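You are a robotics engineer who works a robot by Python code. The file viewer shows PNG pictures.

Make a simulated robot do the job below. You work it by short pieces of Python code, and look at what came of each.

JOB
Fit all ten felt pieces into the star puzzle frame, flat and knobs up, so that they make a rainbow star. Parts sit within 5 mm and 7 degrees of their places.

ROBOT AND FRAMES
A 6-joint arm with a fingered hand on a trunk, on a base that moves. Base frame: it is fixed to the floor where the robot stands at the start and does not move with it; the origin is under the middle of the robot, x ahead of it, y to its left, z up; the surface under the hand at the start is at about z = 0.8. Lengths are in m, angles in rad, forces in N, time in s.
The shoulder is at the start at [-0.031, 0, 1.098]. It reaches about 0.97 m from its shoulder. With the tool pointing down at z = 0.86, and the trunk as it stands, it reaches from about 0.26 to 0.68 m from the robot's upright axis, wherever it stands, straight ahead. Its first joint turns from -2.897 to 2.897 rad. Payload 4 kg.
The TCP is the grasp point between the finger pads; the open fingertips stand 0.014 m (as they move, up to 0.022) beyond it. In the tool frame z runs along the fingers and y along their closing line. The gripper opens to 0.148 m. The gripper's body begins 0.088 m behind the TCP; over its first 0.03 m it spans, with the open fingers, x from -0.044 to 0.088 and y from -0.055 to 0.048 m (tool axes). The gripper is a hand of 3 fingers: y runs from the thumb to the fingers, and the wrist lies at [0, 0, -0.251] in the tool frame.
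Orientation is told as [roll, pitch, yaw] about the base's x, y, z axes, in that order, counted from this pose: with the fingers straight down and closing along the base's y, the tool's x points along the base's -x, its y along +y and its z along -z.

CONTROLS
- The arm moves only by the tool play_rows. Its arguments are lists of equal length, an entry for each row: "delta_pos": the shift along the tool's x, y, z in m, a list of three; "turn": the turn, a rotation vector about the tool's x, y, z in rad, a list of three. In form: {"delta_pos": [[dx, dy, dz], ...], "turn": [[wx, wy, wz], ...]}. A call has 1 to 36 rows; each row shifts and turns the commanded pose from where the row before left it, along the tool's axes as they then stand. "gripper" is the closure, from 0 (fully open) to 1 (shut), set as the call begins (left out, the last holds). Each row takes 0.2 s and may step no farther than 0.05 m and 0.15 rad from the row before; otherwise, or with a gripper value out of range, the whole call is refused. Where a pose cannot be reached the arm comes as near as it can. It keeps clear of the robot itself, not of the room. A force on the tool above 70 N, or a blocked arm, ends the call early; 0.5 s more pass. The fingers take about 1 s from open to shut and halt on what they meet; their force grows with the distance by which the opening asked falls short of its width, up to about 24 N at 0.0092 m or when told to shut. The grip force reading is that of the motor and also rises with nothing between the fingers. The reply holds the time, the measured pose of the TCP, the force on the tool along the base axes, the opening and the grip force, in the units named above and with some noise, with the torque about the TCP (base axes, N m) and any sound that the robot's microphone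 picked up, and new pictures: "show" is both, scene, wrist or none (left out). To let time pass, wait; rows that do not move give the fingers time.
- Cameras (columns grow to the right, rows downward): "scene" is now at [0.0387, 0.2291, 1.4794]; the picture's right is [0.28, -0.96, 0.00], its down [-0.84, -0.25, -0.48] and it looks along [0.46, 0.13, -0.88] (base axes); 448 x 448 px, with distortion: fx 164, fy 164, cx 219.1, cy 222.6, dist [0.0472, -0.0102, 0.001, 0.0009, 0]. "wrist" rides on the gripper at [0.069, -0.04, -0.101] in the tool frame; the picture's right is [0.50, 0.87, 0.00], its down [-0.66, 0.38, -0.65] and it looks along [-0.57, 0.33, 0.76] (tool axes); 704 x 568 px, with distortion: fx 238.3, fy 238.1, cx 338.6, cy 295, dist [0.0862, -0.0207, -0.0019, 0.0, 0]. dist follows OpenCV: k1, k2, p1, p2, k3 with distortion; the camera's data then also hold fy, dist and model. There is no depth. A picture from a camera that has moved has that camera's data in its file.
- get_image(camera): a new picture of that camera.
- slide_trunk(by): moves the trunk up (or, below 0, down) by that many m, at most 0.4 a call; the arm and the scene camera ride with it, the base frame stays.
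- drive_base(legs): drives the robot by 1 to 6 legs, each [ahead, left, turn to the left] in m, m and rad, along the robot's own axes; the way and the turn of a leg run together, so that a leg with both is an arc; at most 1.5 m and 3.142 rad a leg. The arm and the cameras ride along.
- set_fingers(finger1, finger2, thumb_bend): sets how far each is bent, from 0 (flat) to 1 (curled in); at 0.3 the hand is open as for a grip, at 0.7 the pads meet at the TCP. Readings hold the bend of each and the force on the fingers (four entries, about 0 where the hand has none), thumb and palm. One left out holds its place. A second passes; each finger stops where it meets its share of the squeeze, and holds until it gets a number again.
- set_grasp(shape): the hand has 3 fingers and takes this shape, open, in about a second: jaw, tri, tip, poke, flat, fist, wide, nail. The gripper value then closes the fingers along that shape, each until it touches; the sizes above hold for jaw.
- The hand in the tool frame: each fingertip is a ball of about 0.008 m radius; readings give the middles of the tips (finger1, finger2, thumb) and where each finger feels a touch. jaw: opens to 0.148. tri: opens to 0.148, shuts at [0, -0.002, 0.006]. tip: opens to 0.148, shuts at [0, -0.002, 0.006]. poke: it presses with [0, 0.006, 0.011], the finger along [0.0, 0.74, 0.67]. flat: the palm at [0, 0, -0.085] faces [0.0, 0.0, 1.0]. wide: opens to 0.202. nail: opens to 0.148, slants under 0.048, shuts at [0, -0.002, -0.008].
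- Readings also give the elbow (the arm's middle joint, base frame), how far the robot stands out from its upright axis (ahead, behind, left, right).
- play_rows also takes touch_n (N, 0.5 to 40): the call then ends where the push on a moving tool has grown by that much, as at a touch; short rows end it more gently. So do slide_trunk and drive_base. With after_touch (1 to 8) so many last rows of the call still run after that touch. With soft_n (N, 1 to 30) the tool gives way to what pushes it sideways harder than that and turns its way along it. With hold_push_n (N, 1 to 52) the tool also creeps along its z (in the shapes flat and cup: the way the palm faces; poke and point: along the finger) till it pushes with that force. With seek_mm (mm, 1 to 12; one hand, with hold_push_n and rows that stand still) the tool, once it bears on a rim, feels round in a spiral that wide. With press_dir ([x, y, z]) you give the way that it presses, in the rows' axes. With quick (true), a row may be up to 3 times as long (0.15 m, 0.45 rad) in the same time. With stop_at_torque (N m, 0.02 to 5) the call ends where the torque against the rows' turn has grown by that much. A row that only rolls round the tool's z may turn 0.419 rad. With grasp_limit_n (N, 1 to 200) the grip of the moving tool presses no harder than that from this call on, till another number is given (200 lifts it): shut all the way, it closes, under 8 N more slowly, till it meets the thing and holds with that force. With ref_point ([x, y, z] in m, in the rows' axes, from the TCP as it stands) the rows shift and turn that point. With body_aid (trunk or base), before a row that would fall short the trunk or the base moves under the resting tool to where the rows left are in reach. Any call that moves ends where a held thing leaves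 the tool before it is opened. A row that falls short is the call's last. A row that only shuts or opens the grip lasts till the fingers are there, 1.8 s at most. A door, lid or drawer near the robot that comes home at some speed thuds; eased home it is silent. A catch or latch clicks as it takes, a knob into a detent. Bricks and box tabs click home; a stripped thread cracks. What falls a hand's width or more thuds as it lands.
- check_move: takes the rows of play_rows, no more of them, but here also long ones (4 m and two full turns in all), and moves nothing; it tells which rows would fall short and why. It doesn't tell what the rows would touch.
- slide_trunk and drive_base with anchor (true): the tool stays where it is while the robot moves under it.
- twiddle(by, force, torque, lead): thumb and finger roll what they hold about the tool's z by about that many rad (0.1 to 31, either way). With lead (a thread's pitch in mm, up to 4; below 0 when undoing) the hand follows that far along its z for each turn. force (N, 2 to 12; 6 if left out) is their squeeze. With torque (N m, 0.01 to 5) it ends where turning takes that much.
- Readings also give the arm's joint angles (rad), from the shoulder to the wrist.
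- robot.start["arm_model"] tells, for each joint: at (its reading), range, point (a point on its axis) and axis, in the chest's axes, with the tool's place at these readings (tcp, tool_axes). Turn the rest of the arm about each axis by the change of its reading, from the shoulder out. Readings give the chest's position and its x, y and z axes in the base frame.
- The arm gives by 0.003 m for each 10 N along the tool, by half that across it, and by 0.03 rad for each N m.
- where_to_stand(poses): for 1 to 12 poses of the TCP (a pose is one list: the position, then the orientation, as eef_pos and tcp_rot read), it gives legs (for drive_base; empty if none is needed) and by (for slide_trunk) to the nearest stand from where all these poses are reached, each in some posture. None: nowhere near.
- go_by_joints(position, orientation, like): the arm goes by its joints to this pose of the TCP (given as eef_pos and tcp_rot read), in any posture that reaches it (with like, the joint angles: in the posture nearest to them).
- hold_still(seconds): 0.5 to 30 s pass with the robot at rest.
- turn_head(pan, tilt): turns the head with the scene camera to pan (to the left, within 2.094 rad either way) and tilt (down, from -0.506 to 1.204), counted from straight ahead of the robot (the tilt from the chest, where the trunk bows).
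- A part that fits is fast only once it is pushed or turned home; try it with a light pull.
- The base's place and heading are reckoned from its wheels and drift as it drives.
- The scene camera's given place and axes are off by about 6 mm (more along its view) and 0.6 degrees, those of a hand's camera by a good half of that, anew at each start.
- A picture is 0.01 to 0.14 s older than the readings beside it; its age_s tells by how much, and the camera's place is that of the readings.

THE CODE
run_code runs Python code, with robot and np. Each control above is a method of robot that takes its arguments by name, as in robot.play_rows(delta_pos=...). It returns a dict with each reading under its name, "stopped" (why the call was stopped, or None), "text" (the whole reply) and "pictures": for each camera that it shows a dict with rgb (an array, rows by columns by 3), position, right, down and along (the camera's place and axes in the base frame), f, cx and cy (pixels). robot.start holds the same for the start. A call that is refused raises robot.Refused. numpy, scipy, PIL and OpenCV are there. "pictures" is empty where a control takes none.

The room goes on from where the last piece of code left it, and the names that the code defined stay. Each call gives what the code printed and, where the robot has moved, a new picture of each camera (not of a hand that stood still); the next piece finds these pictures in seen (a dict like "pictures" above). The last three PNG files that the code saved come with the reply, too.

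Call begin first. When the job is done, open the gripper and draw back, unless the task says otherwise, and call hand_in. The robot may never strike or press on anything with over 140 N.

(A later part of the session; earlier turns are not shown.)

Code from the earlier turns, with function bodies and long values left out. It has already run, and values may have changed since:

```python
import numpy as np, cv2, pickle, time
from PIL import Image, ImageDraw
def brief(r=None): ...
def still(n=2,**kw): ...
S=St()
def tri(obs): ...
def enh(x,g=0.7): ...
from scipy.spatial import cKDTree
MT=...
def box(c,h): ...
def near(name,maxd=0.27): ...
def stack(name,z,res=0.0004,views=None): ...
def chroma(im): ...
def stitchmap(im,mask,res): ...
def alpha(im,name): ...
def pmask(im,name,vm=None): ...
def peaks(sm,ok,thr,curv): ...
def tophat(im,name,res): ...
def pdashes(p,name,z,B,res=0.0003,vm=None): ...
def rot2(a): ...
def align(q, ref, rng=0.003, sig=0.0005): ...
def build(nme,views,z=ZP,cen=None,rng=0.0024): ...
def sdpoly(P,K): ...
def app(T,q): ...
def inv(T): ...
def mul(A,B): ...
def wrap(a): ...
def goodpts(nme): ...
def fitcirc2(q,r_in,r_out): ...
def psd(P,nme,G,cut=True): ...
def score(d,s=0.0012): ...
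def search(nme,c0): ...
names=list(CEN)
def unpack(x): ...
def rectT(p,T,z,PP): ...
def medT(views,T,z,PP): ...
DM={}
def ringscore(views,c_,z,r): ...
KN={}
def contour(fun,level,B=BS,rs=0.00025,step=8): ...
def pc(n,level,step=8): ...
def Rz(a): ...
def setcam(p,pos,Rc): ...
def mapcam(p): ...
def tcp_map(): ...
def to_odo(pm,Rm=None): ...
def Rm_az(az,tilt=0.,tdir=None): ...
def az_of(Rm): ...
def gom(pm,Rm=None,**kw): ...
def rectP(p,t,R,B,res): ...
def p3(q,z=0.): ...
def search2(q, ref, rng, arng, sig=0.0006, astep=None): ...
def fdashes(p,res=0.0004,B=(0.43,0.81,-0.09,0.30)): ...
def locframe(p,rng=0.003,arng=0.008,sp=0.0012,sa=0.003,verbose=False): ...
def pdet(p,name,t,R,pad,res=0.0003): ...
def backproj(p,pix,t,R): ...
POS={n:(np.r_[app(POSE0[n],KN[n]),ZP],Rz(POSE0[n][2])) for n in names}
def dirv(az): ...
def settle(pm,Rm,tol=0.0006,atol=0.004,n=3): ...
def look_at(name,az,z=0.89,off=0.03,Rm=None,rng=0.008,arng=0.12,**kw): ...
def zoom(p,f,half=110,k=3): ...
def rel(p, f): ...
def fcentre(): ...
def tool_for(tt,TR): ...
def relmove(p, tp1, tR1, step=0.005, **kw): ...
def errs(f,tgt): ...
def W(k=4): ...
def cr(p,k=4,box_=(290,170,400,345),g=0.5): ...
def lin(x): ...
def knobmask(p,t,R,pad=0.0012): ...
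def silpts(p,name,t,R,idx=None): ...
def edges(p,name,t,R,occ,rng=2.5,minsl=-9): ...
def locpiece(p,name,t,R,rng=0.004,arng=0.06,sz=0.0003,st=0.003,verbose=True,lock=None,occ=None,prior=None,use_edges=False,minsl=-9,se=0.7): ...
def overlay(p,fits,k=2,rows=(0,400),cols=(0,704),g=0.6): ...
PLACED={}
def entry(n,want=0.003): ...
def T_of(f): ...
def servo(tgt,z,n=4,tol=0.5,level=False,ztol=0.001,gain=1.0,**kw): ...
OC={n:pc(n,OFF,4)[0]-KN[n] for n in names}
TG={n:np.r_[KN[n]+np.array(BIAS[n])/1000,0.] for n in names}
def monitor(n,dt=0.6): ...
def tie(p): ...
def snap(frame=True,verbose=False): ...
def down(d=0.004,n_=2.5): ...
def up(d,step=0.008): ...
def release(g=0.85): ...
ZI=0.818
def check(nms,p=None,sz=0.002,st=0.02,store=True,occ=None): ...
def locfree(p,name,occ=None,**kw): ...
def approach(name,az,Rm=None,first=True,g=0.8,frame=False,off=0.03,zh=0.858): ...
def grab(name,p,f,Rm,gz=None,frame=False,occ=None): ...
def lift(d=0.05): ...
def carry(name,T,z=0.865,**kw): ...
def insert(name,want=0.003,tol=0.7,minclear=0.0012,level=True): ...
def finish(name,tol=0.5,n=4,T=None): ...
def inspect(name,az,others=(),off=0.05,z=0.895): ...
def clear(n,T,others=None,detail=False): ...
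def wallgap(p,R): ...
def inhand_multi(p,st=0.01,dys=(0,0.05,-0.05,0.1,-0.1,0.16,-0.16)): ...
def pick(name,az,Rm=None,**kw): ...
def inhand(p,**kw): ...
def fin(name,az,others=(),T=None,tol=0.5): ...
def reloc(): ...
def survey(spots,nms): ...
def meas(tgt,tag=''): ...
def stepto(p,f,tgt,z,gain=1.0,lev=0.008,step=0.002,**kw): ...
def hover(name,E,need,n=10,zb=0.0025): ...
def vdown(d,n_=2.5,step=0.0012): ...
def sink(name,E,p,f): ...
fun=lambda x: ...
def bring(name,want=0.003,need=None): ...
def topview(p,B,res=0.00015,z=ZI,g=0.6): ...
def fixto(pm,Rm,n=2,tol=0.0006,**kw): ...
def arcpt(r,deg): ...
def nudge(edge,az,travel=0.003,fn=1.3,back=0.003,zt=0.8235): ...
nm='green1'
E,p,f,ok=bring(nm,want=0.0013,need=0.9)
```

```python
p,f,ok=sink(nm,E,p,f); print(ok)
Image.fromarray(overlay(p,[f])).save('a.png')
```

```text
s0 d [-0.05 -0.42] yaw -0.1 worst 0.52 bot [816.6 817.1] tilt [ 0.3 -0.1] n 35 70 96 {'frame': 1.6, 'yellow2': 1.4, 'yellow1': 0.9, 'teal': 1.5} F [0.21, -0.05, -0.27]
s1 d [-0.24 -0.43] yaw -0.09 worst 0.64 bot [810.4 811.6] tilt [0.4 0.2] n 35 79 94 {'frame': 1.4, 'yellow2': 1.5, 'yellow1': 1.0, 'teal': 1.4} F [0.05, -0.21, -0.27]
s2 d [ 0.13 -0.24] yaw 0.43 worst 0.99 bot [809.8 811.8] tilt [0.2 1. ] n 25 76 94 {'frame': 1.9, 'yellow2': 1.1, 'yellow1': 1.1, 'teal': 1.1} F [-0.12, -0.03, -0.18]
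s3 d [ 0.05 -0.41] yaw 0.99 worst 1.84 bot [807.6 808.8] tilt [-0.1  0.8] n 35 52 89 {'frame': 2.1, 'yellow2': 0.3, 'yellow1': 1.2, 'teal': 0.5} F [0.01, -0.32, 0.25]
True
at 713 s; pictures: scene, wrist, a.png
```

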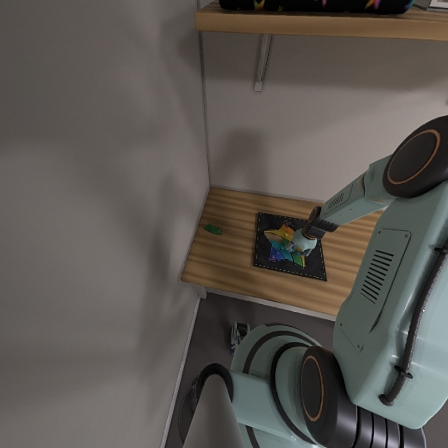

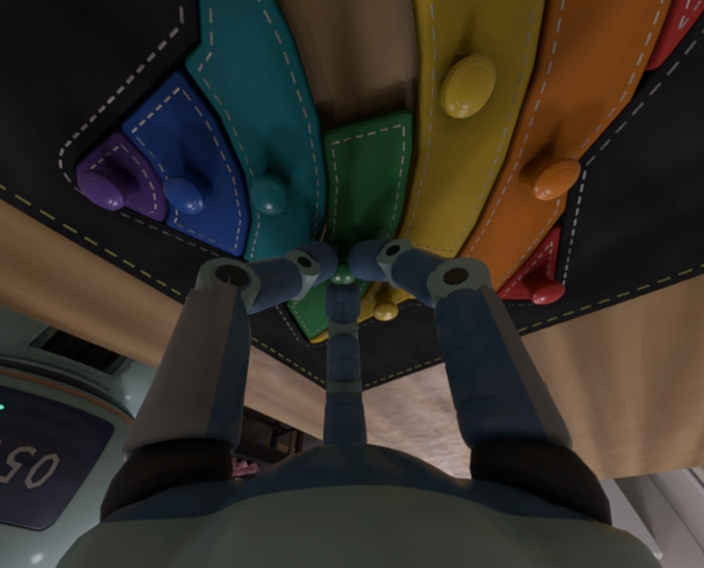

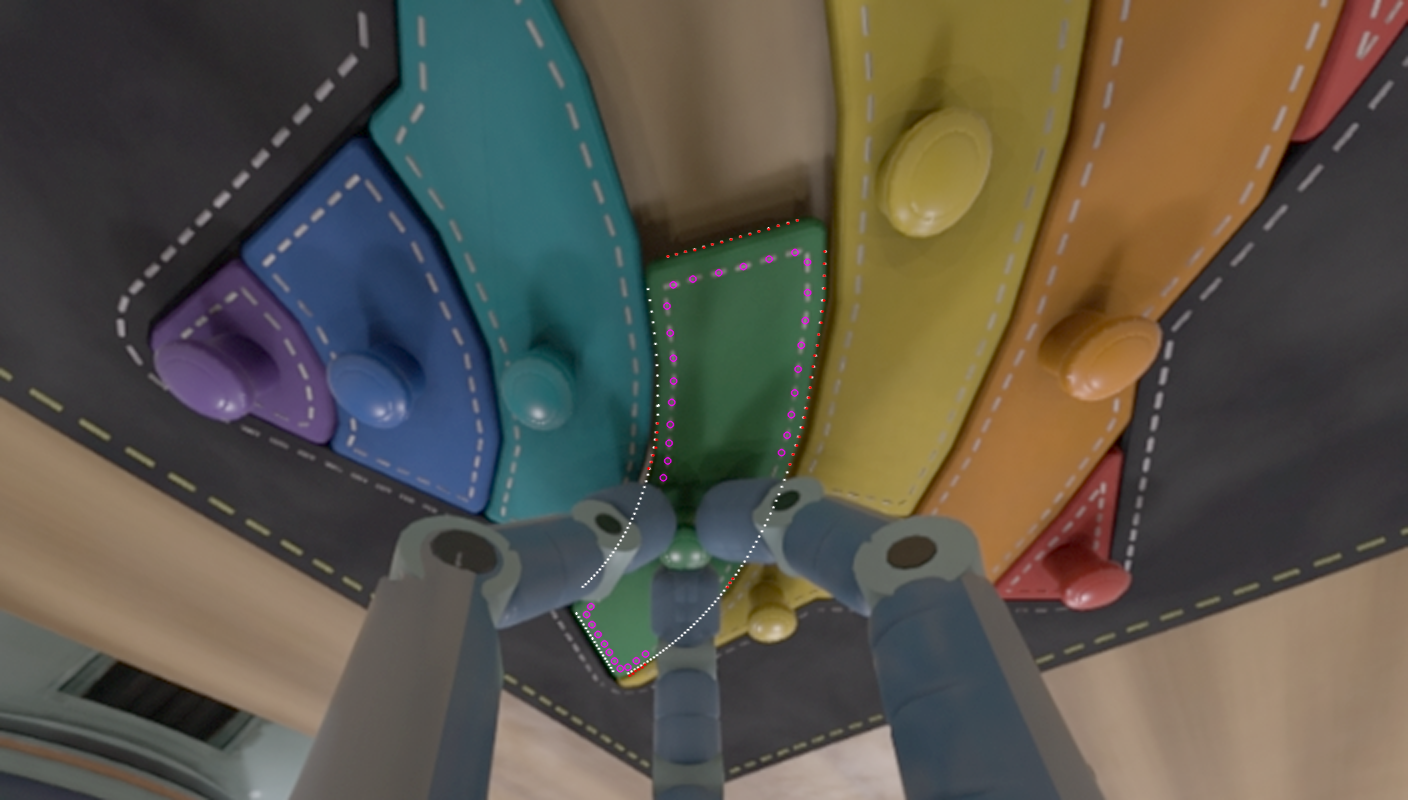

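```python
TG[nm]=np.r_[KN[nm]+np.array([-1.0,-0.9])/1000,0.]; print(clear(nm,TG[nm],detail=True))
fin(nm,-120,['teal','yellow2'],tol=0.6)
if S.r['grip_width']>0.02:
    p=survey([(0.58,0.10,-120),(0.66,0.13,0),(0.64,0.13,-90)],['green1','teal','yellow1'])
    print(clear('green2',TG['green2'],detail=True)); E=entry('green2')
```

```text
{'frame': 0.1, 'yellow2': 0.9, 'yellow1': 1.0, 'teal': 1.0}
0 d [1.74 1.01] yaw 1.48 worst 2.9 bot [807.5 808.7] tilt [-0.1  0.9] n 34 52 90 hand [-0.3  1.  16.8] {'frame': 2.1, 'yellow2': 0.3, 'yellow1': 1.1, 'teal': 0.5} F [0.01, -0.32, 0.25]
1 d [-0.29  0.62] yaw 0.44 worst 1.2 bot [807.4 808.6] tilt [0.4 0.4] n 33 65 92 hand [-0.2  1.  16.8] {'frame': -0.0, 'yellow2': 1.0, 'yellow1': 1.8, 'teal': 0.0} F [1.31, 0.85, 0.77]
2 d [-0.43 -0.42] yaw -0.08 worst 0.83 bot [808.  810.1] tilt [0.4 1. ] n 34 75 94 hand [-0.4  0.9 16.7] {'frame': -0.3, 'yellow2': 0.5, 'yellow1': 1.0, 'teal': 0.9} F [0.38, -0.03, -0.1]
3 d [-0.35 -0.43] yaw -0.09 worst 0.82 bot [807.9 810.2] tilt [0.5 0.9] n 35 72 95 hand [-0.4  1.  16.7] {'frame': -0.3, 'yellow2': 0.5, 'yellow1': 0.9, 'teal': 1.0} F [0.06, -0.16, -0.18]
4 d [0.43 0.71] yaw -0.21 worst 0.86 bot [807.8 810.1] tilt [0.5 0.8] n 35 74 95 hand [-0.4  1.  16.8] {'frame': 0.2, 'yellow2': 1.7, 'yellow1': 1.3, 'teal': 1.3} F [-0.37, 0.23, -0.51]
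STOPPED: stopped in row 3: the force on the tool changed by as much as was asked; the commanded pose now lies on the row's line, as far along as the tool got
mean F [-0.01, 0.16, 1.04] [0.03, 0.0, 0.02]
0 d [0.57 0.8 ] yaw -0.32 worst 1.13 bot [807.4 808.7] tilt [0.1 0.7] n 35 77 93 hand [-0.5  0.9 16.7] {'frame': 0.2, 'yellow2': 1.7, 'yellow1': 1.2, 'teal': 1.4} F [-0.01, 0.16, 1.04]
open 0.0216 [0.1, 0.1, 0.0, 0.0, 0.1, 0.1]
green1   off nominal [-0.3  0.1] yaw -0.17 z 817.9 tilt [0.3 0.4] n 50/62 rms 0.16
teal     off nominal [-0.4  0.7] yaw 0.03 z 818.0 tilt [0.1 0.8] n 30/58 rms 0.26
yellow2  off nominal [ 0.4 -0.8] yaw 0.02 z 818.0 tilt [0.2 1.2] n 32/38 rms 0.35
{'frame': 0.4, 'yellow2': 1.8, 'yellow1': 1.3, 'teal': 1.2}
green1   2 off [-0.33  0.05] yaw -0.07 spread [0.07 0.09 0.05]
teal     3 off [-0.41  0.77] yaw -0.06 spread [0.07 0.1  0.02]
yellow1  3 off [0.8  0.39] yaw 0.13 spread [0.09 0.08 0.03]
{'frame': 0.9, 'yellow1': 1.3, 'teal': 1.0, 'green1': 0.9}
entry green2 [ 0.2  0.  -0.2] {'frame': 1.0, 'yellow1': 1.1, 'teal': 1.3, 'green1': 1.0}
at 735 s; pictures: scene, wrist, a.png, b.png
```

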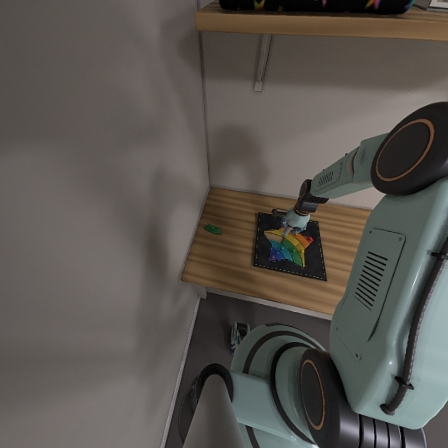

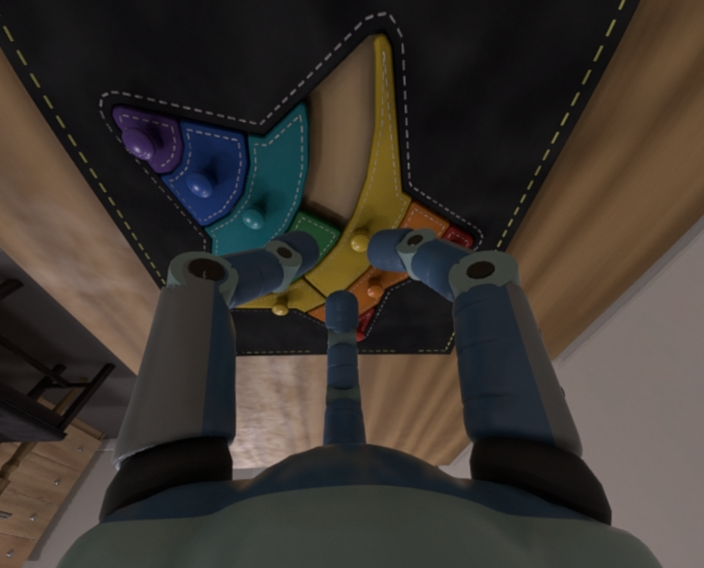

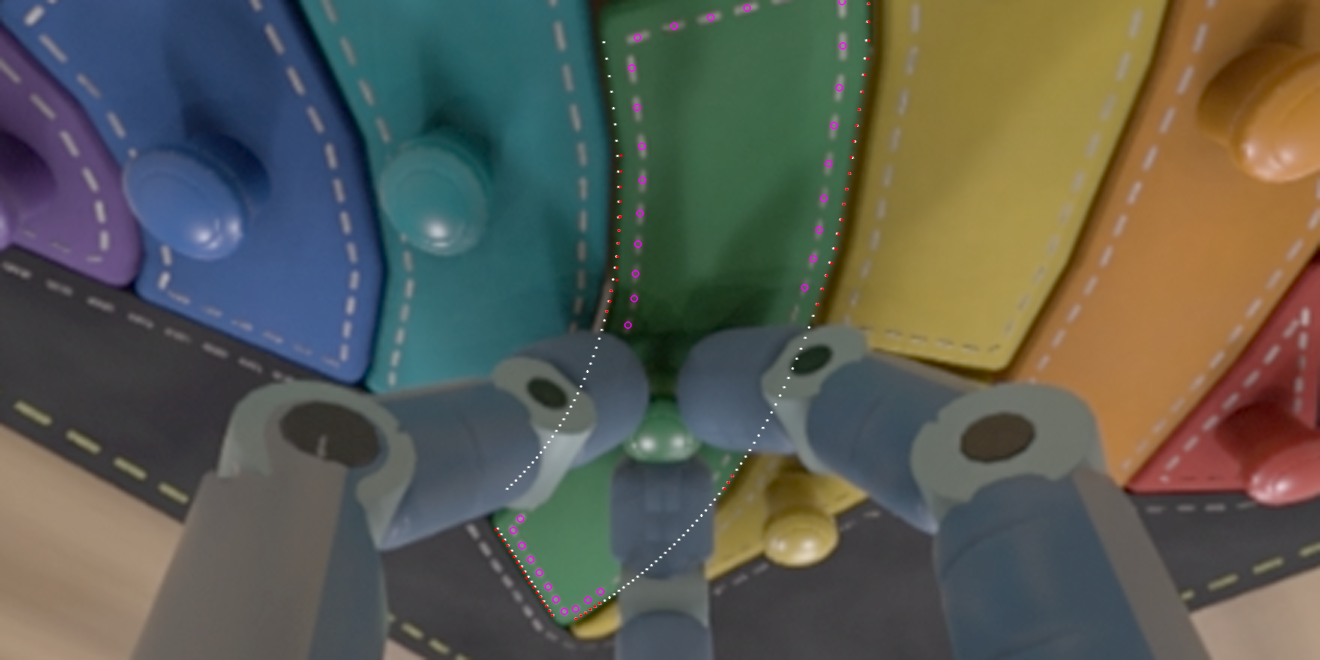

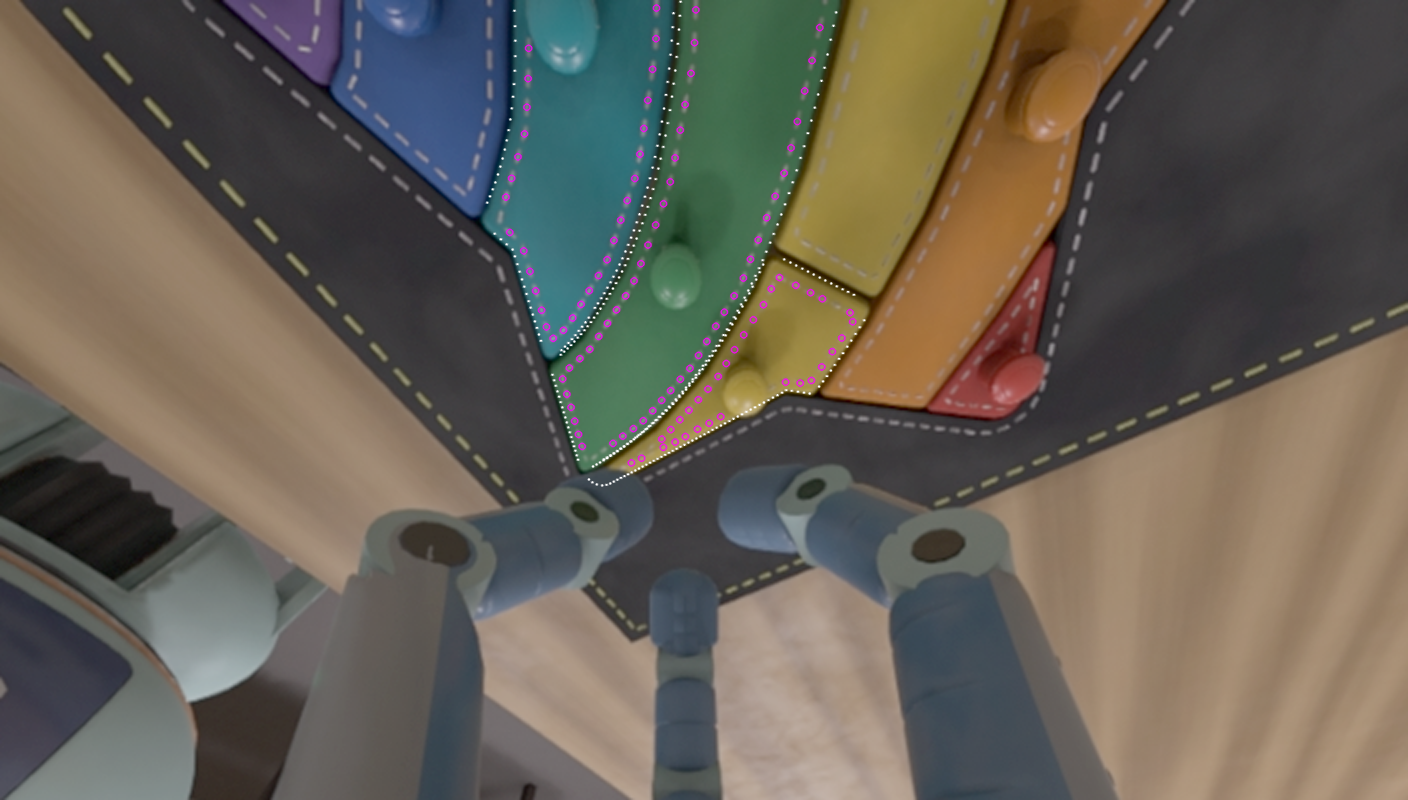

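```python
nm='green2'; t=POS[nm][0]; Rm=Rm_az(45)
gom([0.63,0.36,0.90],Rm); gom(t+[0,0,0.08],Rm,step=0.02)
p,f=pick(nm,45,Rm,first=False); brief(); import shutil; shutil.copy('a.png','b.png')
tp,tR=tcp_map(); gom([0.63,0.34,0.885],tR,step=0.02)
E,p,f,ok=bring(nm,want=0.003,need=0.72)
```

```text
green2 t(mm) [627.9 481.9 810.7] yaw 176.78 tilt [0.  0.2] n 31+0/42 e 0 rms 0.20 sd [0.09 0.08 0.26 0.22 0.24 0.09]
green2 t(mm) [627.5 481.2 810.8] yaw 176.80 tilt [-0.1  0. ] n 22+0/42 e 54 rms 0.22 sd [0.08 0.07 0.2  0.19 0.23 0.08]
   to go [-0.2  0.6  0.3]
green2 t(mm) [627.4 481.1 810.9] yaw 176.81 tilt [-0.2  0. ] n 22+0/42 e 54 rms 0.21 sd [0.08 0.07 0.2  0.18 0.23 0.08]
   to go [-0.2  0.6  0.4]
green2 t(mm) [628.  481.4 809.3] yaw 176.76 tilt [-0.1  0.1] n 22+0/42 e 56 rms 0.22 sd [0.08 0.07 0.2  0.19 0.23 0.08]
   to go [ 0.6 -0.3 -0.2]
grip 0.0103 [5.3, 5.7, 0.0, 0.1, 5.7, 0.0] [0.2, 0.12, -0.02]
green2 t(mm) [627.4 482.7 810.1] yaw 177.90 tilt [-0.  0.] n 17+0/42 e 53 rms 0.16 sd [0.09 0.07 0.21 0.21 0.32 0.11]
   in hand [-0.7  1.1 16.2] normal [ 0.1 -0.3] yaw 17.29
   turned by the grip 1.1
green2 t(mm) [628.3 482.2 862.4] yaw 177.74 tilt [-0.6 -0.5] n 18+0/42 e 51 rms 0.22 sd [0.09 0.07 0.22 0.24 0.41 0.11]
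   in hand [-0.9  1.  16.2] normal [ 0.7 -0.5] yaw 17.43
held 0.0101 [5.3, 5.8, 0.0, 0.0, 6.1, 0.0]
t 753.0 p [0.5012, 0.6096, 0.8781] rot [-0.005, 0.0, 0.491] F [-0.1, -0.8, 0.5] w 0.0101 gf 7.2 q [-0.634, 0.855, 0.0, 1.475, -0.079, 0.749, -1.155]
entry green2 [ 0.2  0.  -0.2] {'frame': 1.0, 'yellow1': 1.1, 'teal': 1.3, 'green1': 1.0}
t 761.8 p [0.5824, 0.3088, 0.8799] rot [0.0, 0.005, -2.613] F [0.3, 0.2, 0.2] w 0.0101 gf 7.6 q [-0.07, 0.658, 0.0, 1.88, -0.009, 0.515, 1.333]
 d [-0.43  1.8 ] yaw 0.23 worst 1.8 bot [852.5 855.1] tilt [1.  1.3] n 16 41 146 {'frame': -0.9, 'yellow1': 1.3, 'teal': 0.5, 'green1': 2.4} F [-0.5, 0.23, 0.21]
 d [-0.72 -0.44] yaw -0.31 worst 1.07 bot [837.9 838.1] tilt [-0.2 -0. ] n 17 45 149 {'frame': 1.0, 'yellow1': 1.7, 'teal': 0.7, 'green1': 0.2} F [0.02, -0.12, 0.22]
h0 d [ 0.59 -0.29] yaw 0.24 worst 0.8 bot [823.  823.3] tilt [0.1 0.1] n 17 37 147 {'frame': 1.5, 'yellow1': 0.4, 'teal': 1.8, 'green1': 1.0} F [-0.12, -0.02, -0.23]
h1 d [ 0.53 -0.36] yaw 0.2 worst 0.77 bot [820.7 820.9] tilt [-0.   0.1] n 17 34 145 {'frame': 1.5, 'yellow1': 0.4, 'teal': 1.7, 'green1': 1.0} F [0.26, 0.13, -0.19]
h2 d [-0.28  0.4 ] yaw -0.26 worst 0.72 bot [820.5 820.9] tilt [0.3 0.1] n 17 40 145 {'frame': 0.5, 'yellow1': 1.1, 'teal': 1.0, 'green1': 1.1} F [-0.06, 0.05, -0.05]
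h3 d [-0.3   0.36] yaw -0.23 worst 0.66 bot [820.3 820.8] tilt [0.3 0.2] n 17 38 144 {'frame': 0.5, 'yellow1': 1.1, 'teal': 1.0, 'green1': 1.1} F [-0.05, 0.06, 0.07]
h4 d [ 0.05 -0.69] yaw 1.23 worst 1.37 bot [820.4 821. ] tilt [ 0.4 -0.3] n 16 40 145 {'frame': 0.8, 'yellow1': -0.0, 'teal': 0.7, 'green1': 0.3} F [-0.13, 0.18, -0.18]
h5 d [0.48 0.59] yaw -0.14 worst 0.92 bot [820.1 820.8] tilt [-0.3 -0.3] n 16 39 142 {'frame': 0.8, 'yellow1': 0.4, 'teal': 1.6, 'green1': 1.7} F [0.02, 0.22, -0.4]
h6 d [0.41 0.92] yaw -0.75 worst 1.68 bot [819.  821.8] tilt [-0.7 -1.6] n 15 37 145 {'frame': 0.5, 'yellow1': -0.1, 'teal': 1.0, 'green1': 1.7} F [-0.23, -0.11, -0.76]
h7 d [-0.52 -0.86] yaw 0.2 worst 1.14 bot [820.8 821.1] tilt [0.3 0. ] n 15 33 147 {'frame': 1.4, 'yellow1': 1.1, 'teal': 0.6, 'green1': 0.0} F [-0.38, 0.09, -0.27]
h8 d [-0.69  0.2 ] yaw 0.13 worst 0.88 bot [820.9 821.2] tilt [ 0.3 -0.1] n 15 40 144 {'frame': 0.4, 'yellow1': 1.8, 'teal': 0.6, 'green1': 0.9} F [-0.08, -0.13, -0.06]
h9 d [0.37 0.27] yaw 0.37 worst 0.64 bot [818.7 820.7] tilt [0.1 1.1] n 16 35 145 {'frame': 0.8, 'yellow1': 0.7, 'teal': 1.5, 'green1': 1.4} F [-0.06, -0.21, 0.36]
h d [ 0.12 -0.15] yaw -0.18 worst 0.58 bot [820.  822.7] tilt [0.  1.5] n 17 35 147 {'frame': 1.2, 'yellow1': 0.9, 'teal': 1.5, 'green1': 0.9} F [0.17, -0.08, 0.1]
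False
at 776 s; pictures: scene, wrist, b.png, a.png
```

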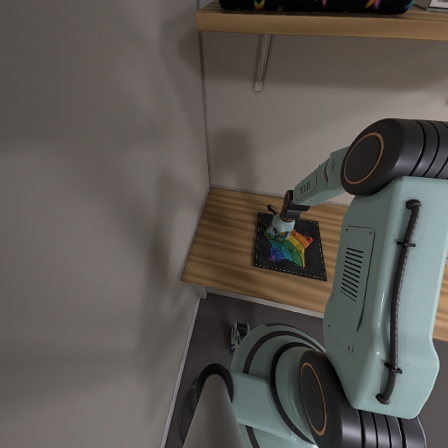

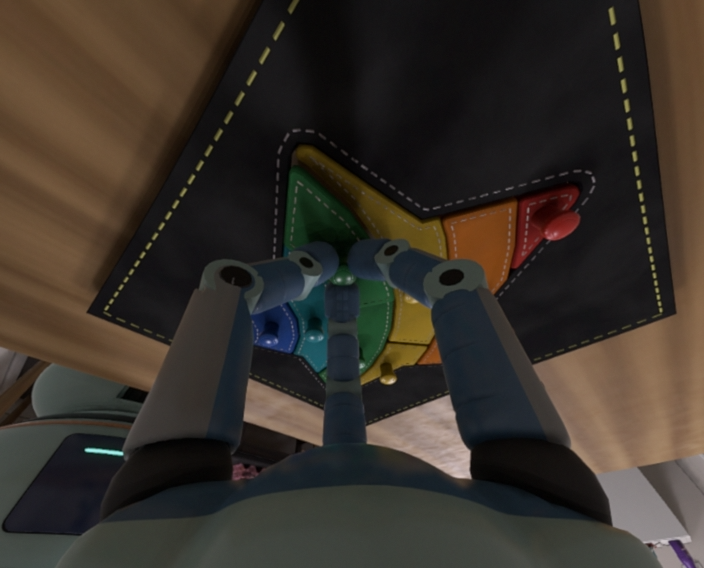

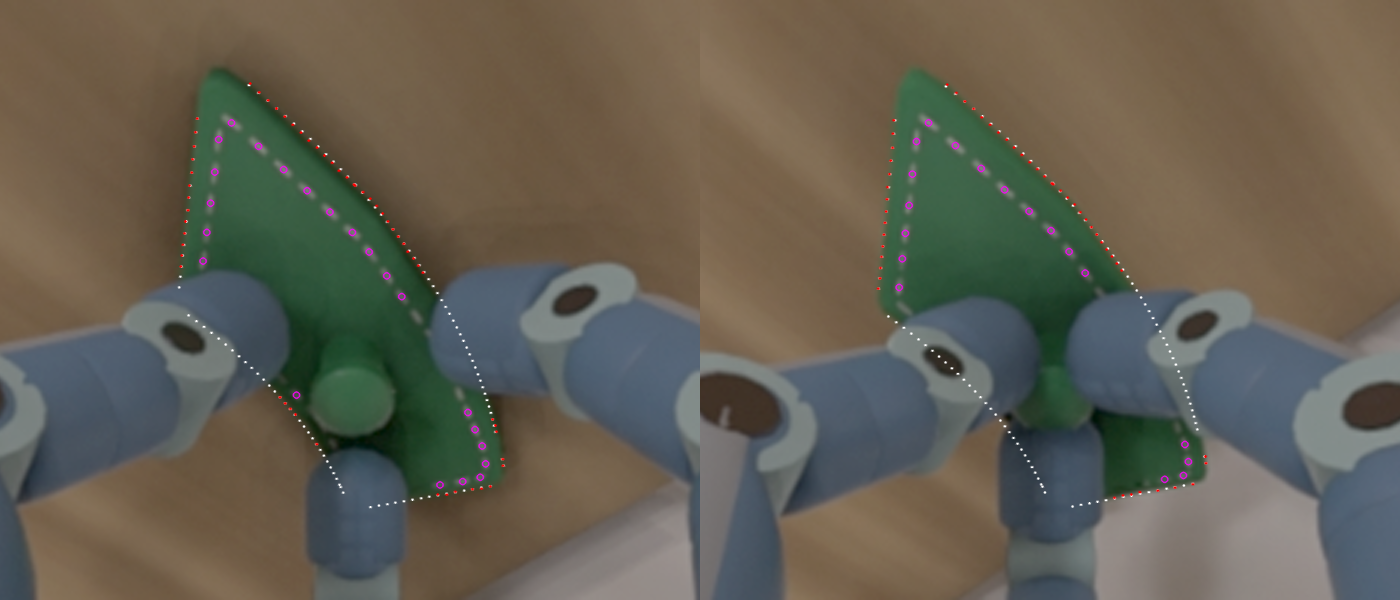

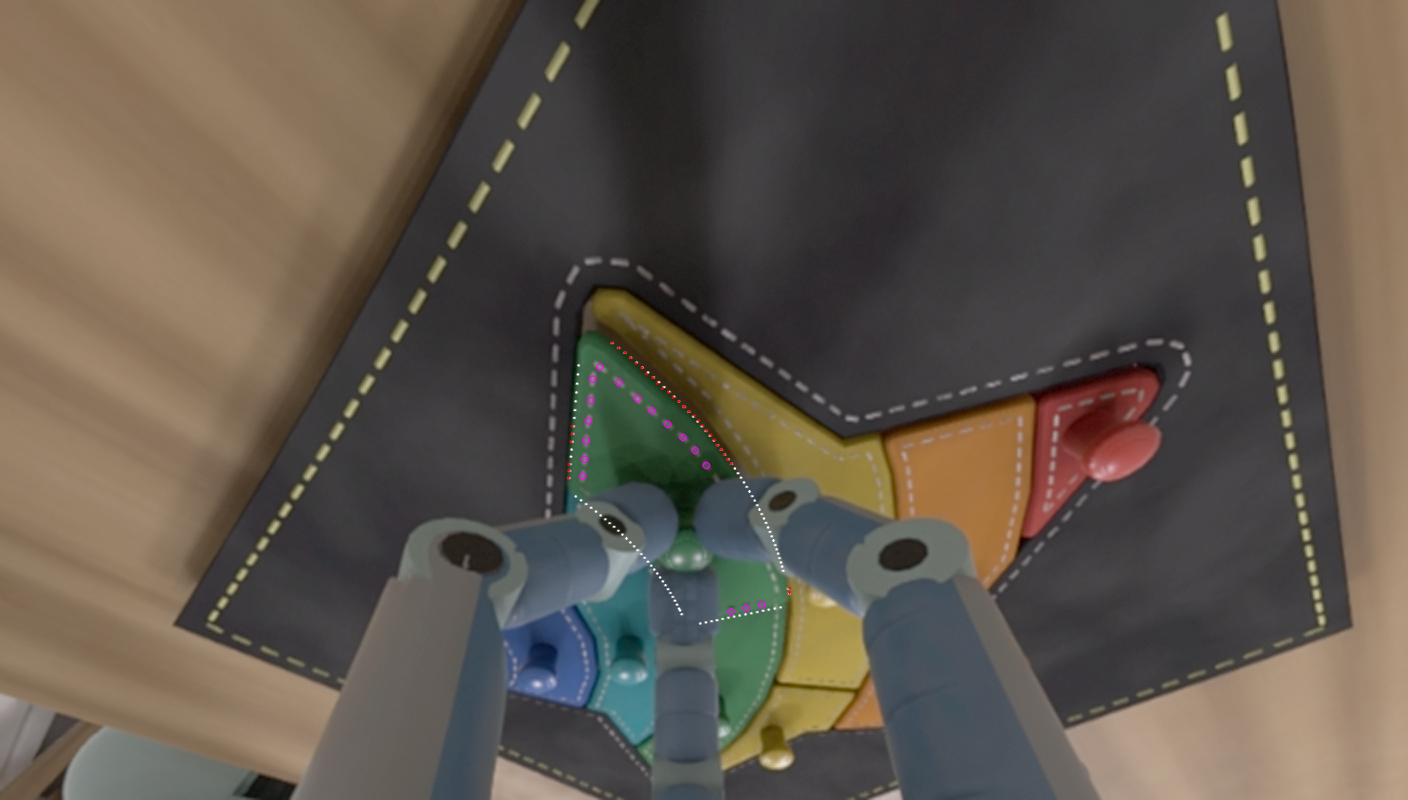

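```python
p,f,ok=sink(nm,E,p,f); print(ok)
Image.fromarray(overlay(p,[f])).save('a.png')
```

```text
s0 d [ 0.28 -1.1 ] yaw -0.01 worst 1.41 bot [815.7 818.2] tilt [-0.1  1.4] n 17 41 141 {'frame': 2.1, 'yellow1': 0.4, 'teal': 1.5, 'green1': 0.2} F [-0.04, 0.3, -0.23]
s1 d [ 0.37 -1.04] yaw -0.24 worst 1.38 bot [811.9 812.5] tilt [-0.7  0.3] n 16 43 144 {'frame': 2.1, 'yellow1': 0.6, 'teal': 1.7, 'green1': 0.2} F [-0.02, -0.09, -0.58]
s2 d [-0.01 -1.27] yaw -0.12 worst 1.61 bot [807.3 810.3] tilt [0.4 1.6] n 17 42 143 {'frame': 2.1, 'yellow1': 0.7, 'teal': 1.3, 'green1': -0.1} F [0.29, 0.06, 0.03]
True
at 781 s; pictures: scene, wrist, a.png
```

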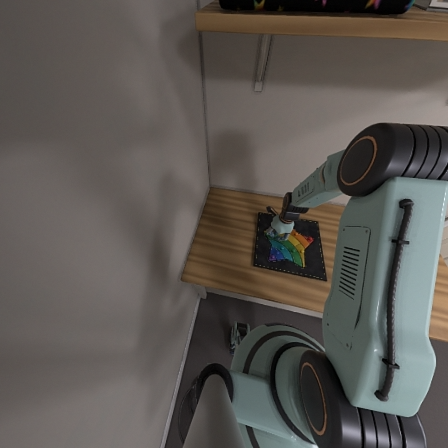

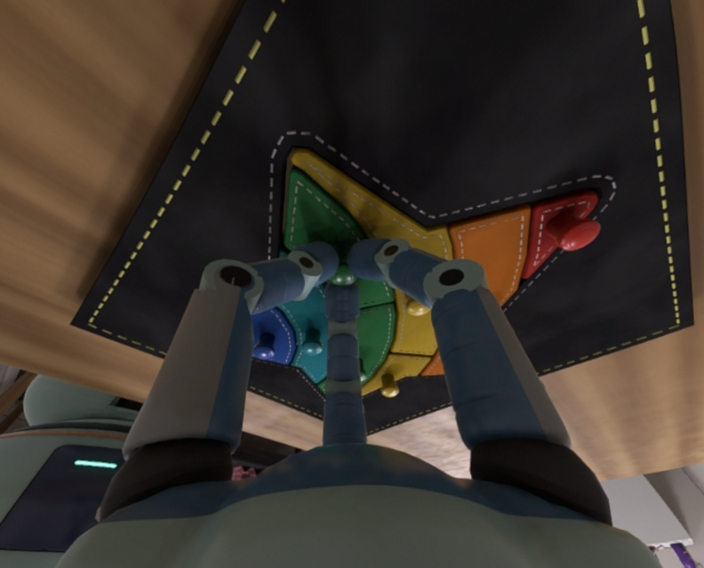

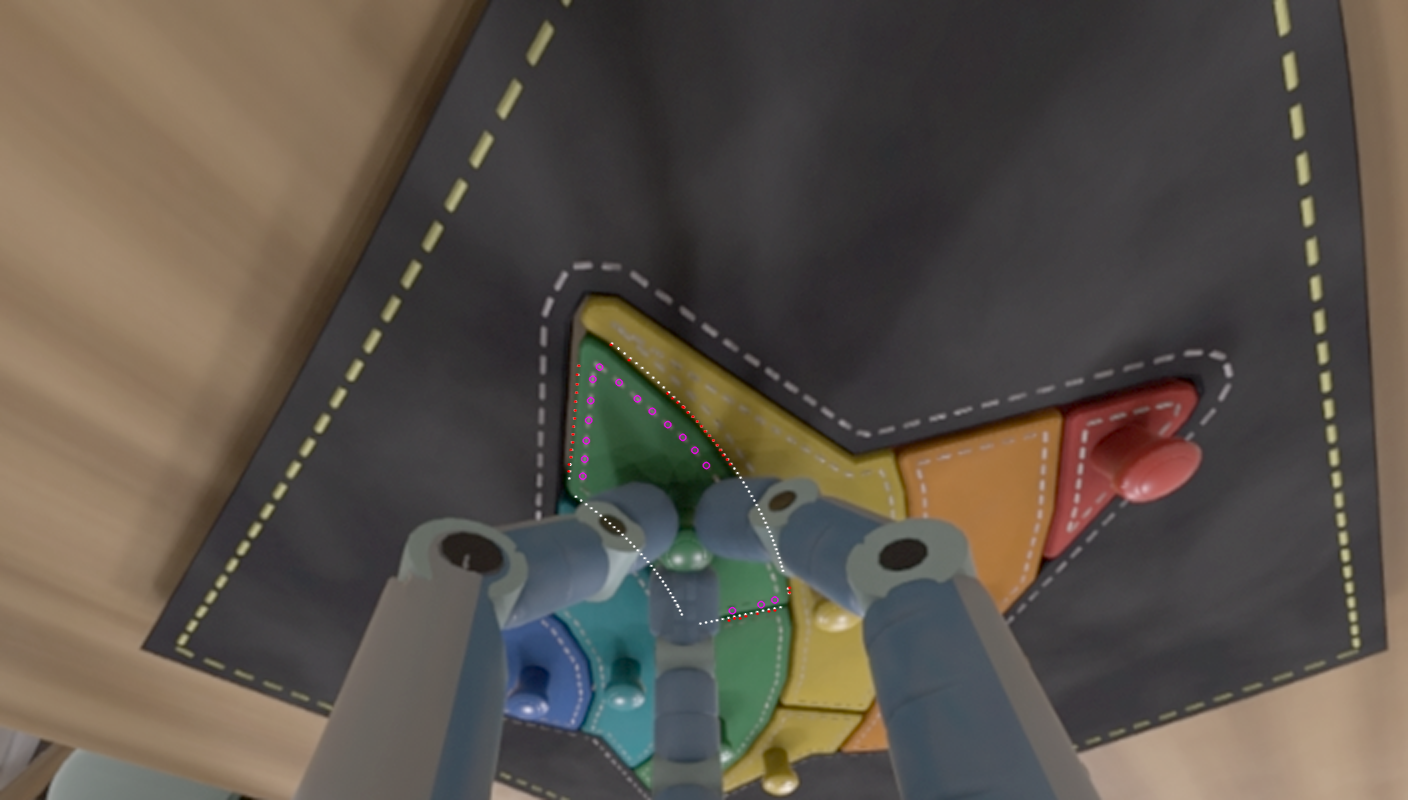

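```python
TG[nm]=np.r_[KN[nm]+np.array([0.1,-0.1])/1000,0.]
fin(nm,-130,['teal','yellow1','green1'],tol=0.7)
def audit(spots):
    acc={n:[] for n in names}; ps=[]
    for u,v,z,az in spots:
        gom([u,v,z],Rm_az(az),gripper=0.8); still(); p=snap(True); ps.append(p)
        for n in names:
            T=PLACED[n]; c_=np.r_[T[:2],ZI]
            if np.linalg.norm(c_-p['position'])>0.24: continue
            f=locpiece(p,n,c_,Rz(T[2]),rng=0.0022,arng=0.05,sz=0.004,st=0.06,verbose=False,occ=MT)
            if f is not None and f['n']>=0.55*len(DM[n]): acc[n].append(np.r_[(f['t'][:2]-KN[n])*1000,np.degrees(f['yaw']),f['t'][2]*1000,np.degrees(f['R'][:2,2])])
    for n in names:
        a_=np.array(acc[n]); print('%-8s'%n,len(a_),'du,dv mm, turn deg, top z mm, tilt deg',np.median(a_,0).round(1) if len(a_) else None,'spread',a_.std(0).round(1) if len(a_) else None)
    return ps
if S.r['grip_width']>0.02:
    ps=audit([(0.56,0.14,0.9,-140),(0.55,0.06,0.9,-120),(0.63,0.02,0.9,-80),(0.70,0.03,0.9,-40),(0.76,0.10,0.9,0),(0.71,0.14,0.9,20),(0.67,0.20,0.9,60),(0.60,0.20,0.9,90),(0.61,0.12,0.9,-20)])
    Bz=(0.47,0.79,-0.055,0.265); st=[]
    for p in ps:
        im,uvp=rectP(p,np.array([0,0,ZI]),np.eye(3),Bz,0.0003); m_=cv2.remap((~MT).astype(np.uint8),uvp[...,0],uvp[...,1],cv2.INTER_NEAREST)>0; im=im.astype(np.float32); im[~m_]=np.nan; st.append(im)
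    Image.fromarray(enh(np.nan_to_num(np.nanmedian(st,0)),0.6)).save('c.png')
```

```text
0 d [ 0.16 -1.09] yaw -0.28 worst 1.51 bot [807.5 810.2] tilt [0.3 1.5] n 18 39 144 hand [-1.2  1.  16.3] {'frame': 2.0, 'yellow1': 0.7, 'teal': 1.3, 'green1': -0.1} F [0.29, 0.06, 0.03]
1 d [-0.17  0.4 ] yaw -0.22 worst 0.46 bot [807.  810.3] tilt [0.3 1.8] n 19 30 147 hand [-1.2  1.  16.5] {'frame': 0.6, 'yellow1': 1.2, 'teal': 1.1, 'green1': 1.1} F [-0.14, -0.03, -0.2]
STOPPED: stopped in row 4: the force on the tool changed by as much as was asked; the commanded pose now lies on the row's line, as far along as the tool got
mean F [0.32, -0.08, 1.75] [0.0, 0.01, 0.03]
0 d [-0.37  0.96] yaw -0.7 worst 1.29 bot [806.7 810.1] tilt [0.3 1.9] n 16 28 144 hand [-1.3  0.8 15.9] {'frame': 0.1, 'yellow1': 0.9, 'teal': 0.3, 'green1': 1.2} F [0.32, -0.08, 1.75]
open 0.0229 [0.0, 0.0, 0.0, 0.0, 0.0, 0.0]
green2   off nominal [0.2 1.2] yaw -0.81 z 817.9 tilt [0.6 0.6] n 42/42 rms 0.23
teal     off nominal [-0.5  0.8] yaw -0.11 z 818.3 tilt [-0.  -0.1] n 45/58 rms 0.20
yellow1  off nominal [0.7 0.5] yaw 0.16 z 818.8 tilt [ 0.1 -0.4] n 50/71 rms 0.20
green1   off nominal [-0.7 -0.2] yaw -0.24 z 817.7 tilt [ 0.2 -0.1] n 36/62 rms 0.24
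{'frame': 0.0, 'yellow1': 0.1, 'teal': 0.6, 'green1': 2.3}
purple   2 du,dv mm, turn deg, top z mm, tilt deg [ -0.9   0.8  -1.7 817.5   0.3  -1.7] spread [0.3 0.3 0.5 0.8 0.4 1. ]
blue     4 du,dv mm, turn deg, top z mm, tilt deg [ -0.9   0.6   0.1 818.4   0.3   0.1] spread [0.1 0.  0.1 0.4 0.3 0.3]
teal     4 du,dv mm, turn deg, top z mm, tilt deg [ -0.3   0.8   0.  818.3   0.4   0.3] spread [0.1 0.1 0.1 0.2 0.1 0.3]
green1   4 du,dv mm, turn deg, top z mm, tilt deg [ -0.3   0.1  -0.2 817.9   0.3   0.4] spread [0.1 0.2 0.1 0.1 0.1 0.3]
green2   5 du,dv mm, turn deg, top z mm, tilt deg [  0.3   1.3  -0.8 818.6   0.2   0.2] spread [0.1 0.1 0.1 0.3 0.3 0.2]
yellow1  5 du,dv mm, turn deg, top z mm, tilt deg [  0.8   0.4   0.2 818.5   0.2  -0.2] spread [0.1 0.1 0.1 0.2 0.3 0.2]
yellow2  3 du,dv mm, turn deg, top z mm, tilt deg [  0.3  -1.   -0.2 818.    0.3   2.2] spread [0.1 0.2 0.2 0.2 0.5 0.6]
orange   3 du,dv mm, turn deg, top z mm, tilt deg [  0.7  -0.2   0.4 818.7   0.4   0.1] spread [0.1 0.  0.1 0.1 0.3 0.2]
red1     3 du,dv mm, turn deg, top z mm, tilt deg [ -0.4  -0.3   1.  819.2   0.4   0.4] spread [0.3 0.1 0.3 0.7 0.5 0.3]
red2     3 du,dv mm, turn deg, top z mm, tilt deg [  0.5  -0.7  -0.  818.4  -0.    0.5] spread [0.1 0.3 0.7 0.4 1.  0.7]
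at 812 s; pictures: scene, wrist, a.png, b.png, c.png
```

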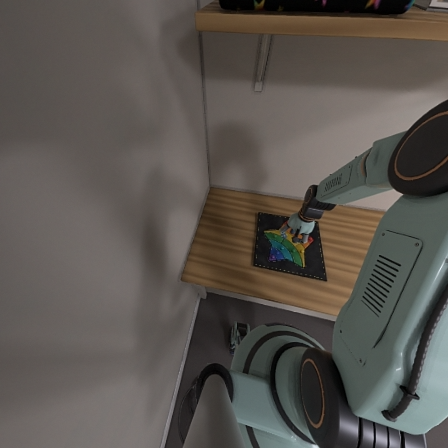

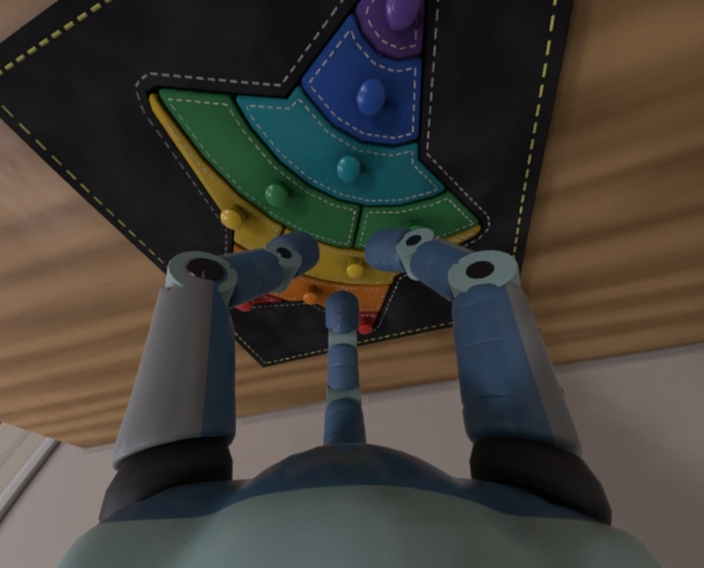

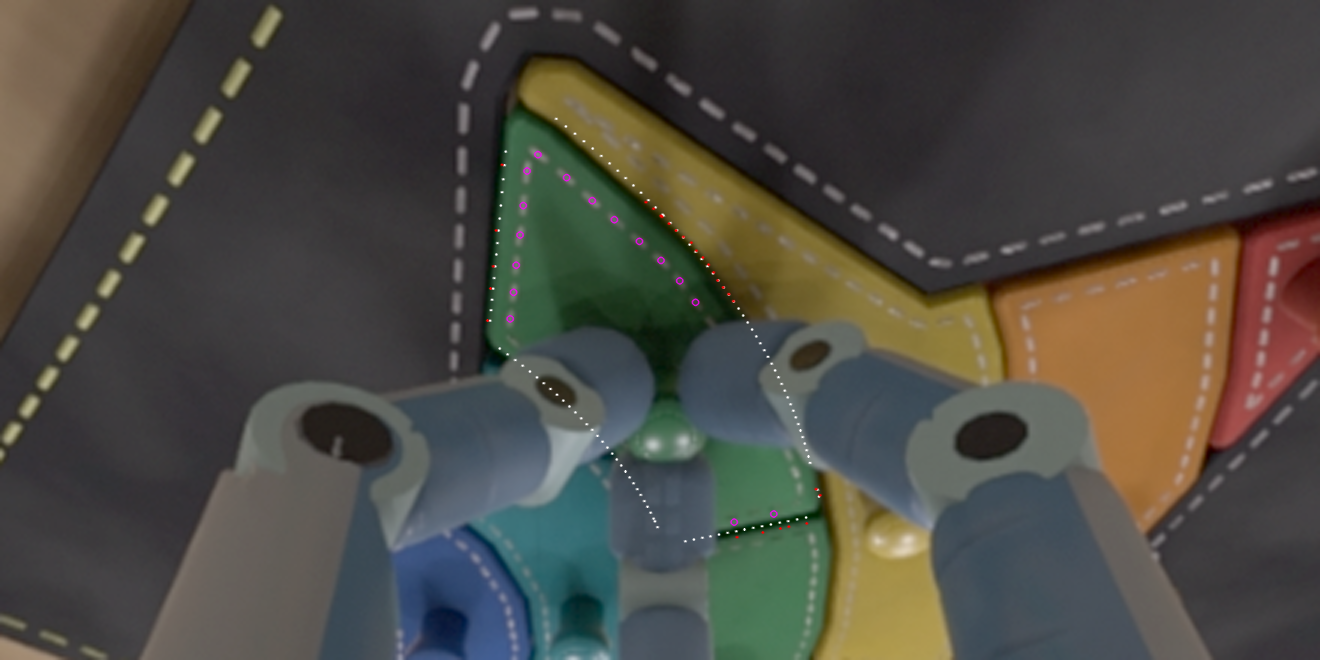

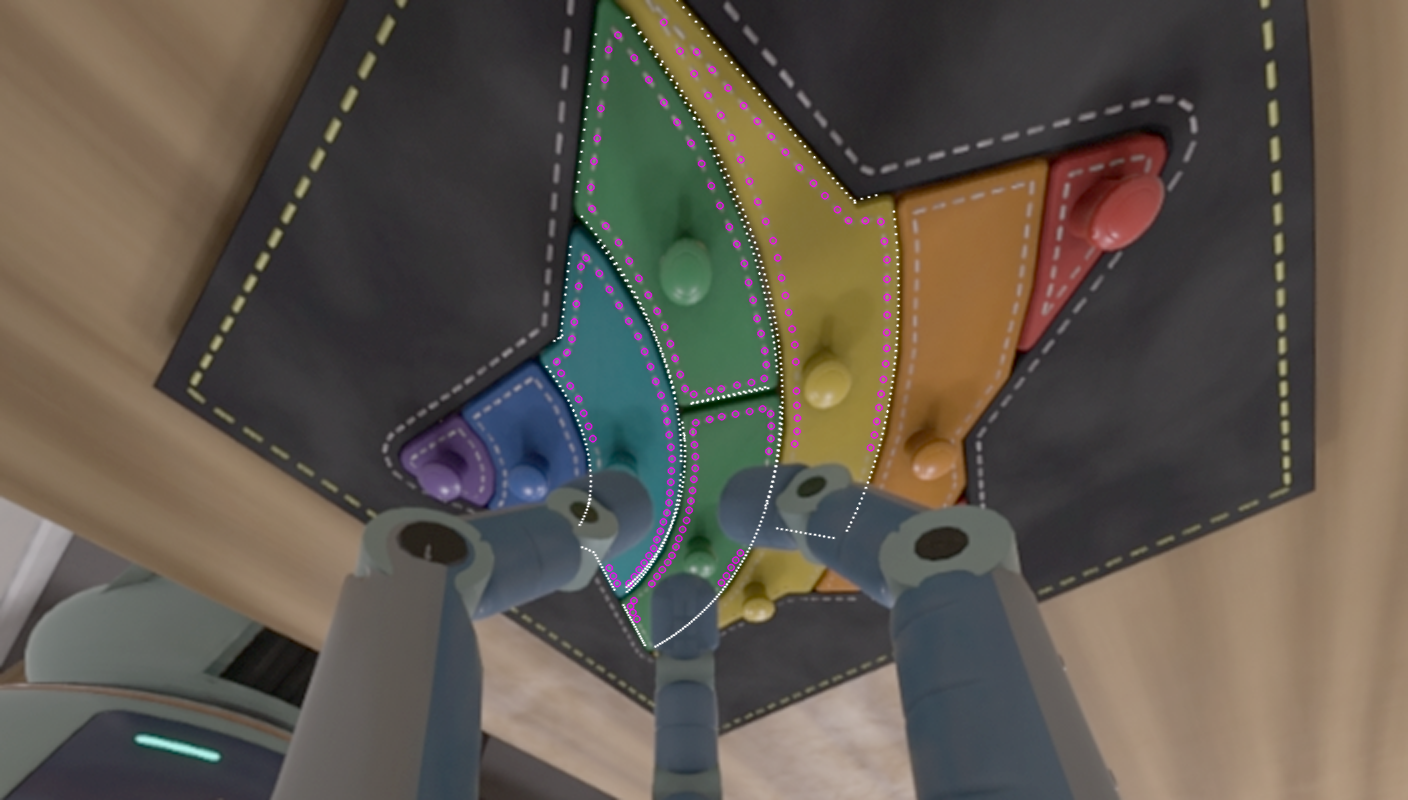

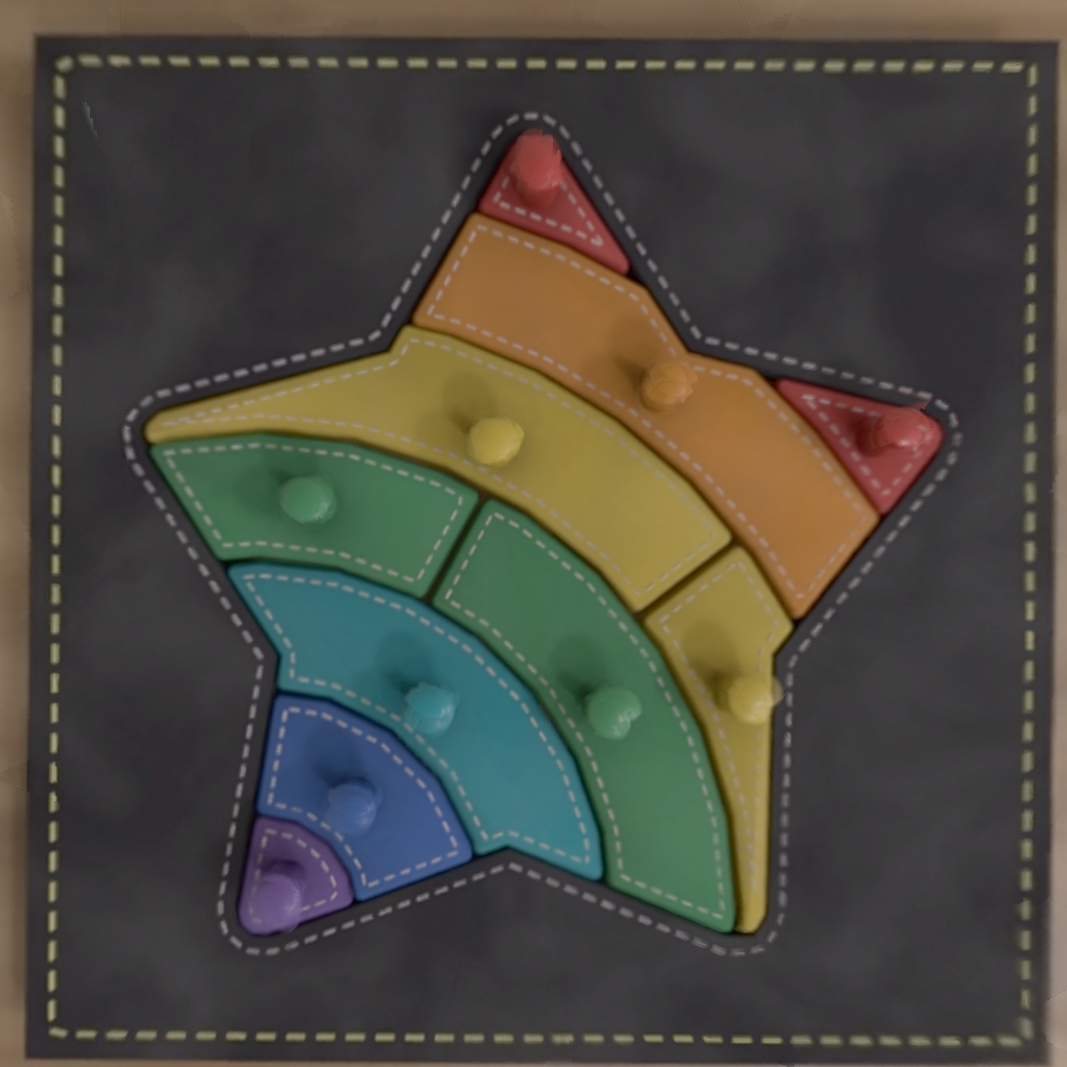

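```python
ps2=list(ps)
for u,v,z,az in [(0.57,0.13,0.9,90),(0.57,0.05,0.9,60),(0.57,-0.03,0.9,-90),(0.53,0.04,0.9,-170),(0.62,0.04,0.9,0),(0.53,0.19,0.9,80),(0.53,0.12,0.9,-90),(0.73,0.05,0.9,-90),(0.73,0.15,0.9,90)]:
    gom([u,v,z],Rm_az(az),gripper=0.8); still(); ps2.append(snap(True))
for n in names:
    L=DM[n]-KN[n]; ob=[[] for _ in L]; T=PLACED[n]
    for p in ps2:
        if p['info'] is None or np.linalg.norm(np.r_[T[:2],ZI]-p['position'])>0.26: continue
        f=locpiece(p,n,np.r_[T[:2],ZI],Rz(T[2]),rng=0.0022,arng=0.04,sz=0.002,st=0.03,verbose=False,occ=MT)
        if f is None or f['n']<6: continue
        d_,j_=cKDTree(L).query(backproj(p,f['pix'],f['t'],f['R']))
        for k in np.nonzero(d_<0.0008)[0]: ob[j_[k]].append((p,f['pix'][k]))
    P=np.array([tri(o_)[0] for o_ in ob if len(o_)>=4])
    A_=np.c_[P[:,:2]-KN[n],np.ones(len(P))]; c_=np.linalg.lstsq(A_,P[:,2],rcond=None)[0]; zz=np.c_[OC[n],np.ones(len(OC[n]))]@c_
    print('%-8s'%n,len(P),'top at knob %.1f'%(1000*c_[2]),'top over outline %.1f..%.1f'%(1000*zz.min(),1000*zz.max()),'tilt %.1f'%np.degrees(np.hypot(*c_[:2])))
```

```text
purple   9 top at knob 818.4 top over outline 818.2..818.6 tilt 0.7
blue     34 top at knob 818.5 top over outline 818.5..818.6 tilt 0.2
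teal     58 top at knob 818.5 top over outline 818.5..818.5 tilt 0.0
green1   62 top at knob 818.5 top over outline 818.5..818.6 tilt 0.1
green2   42 top at knob 818.5 top over outline 818.4..818.6 tilt 0.1
yellow1  66 top at knob 818.6 top over outline 818.5..818.7 tilt 0.1
yellow2  35 top at knob 818.7 top over outline 818.3..818.9 tilt 0.7
orange   55 top at knob 818.5 top over outline 818.5..818.6 tilt 0.1
red1     10 top at knob 818.6 top over outline 818.4..818.8 tilt 0.4
red2     11 top at knob 818.5 top over outline 818.3..818.7 tilt 0.8
at 850 s; pictures: scene, wrist
```

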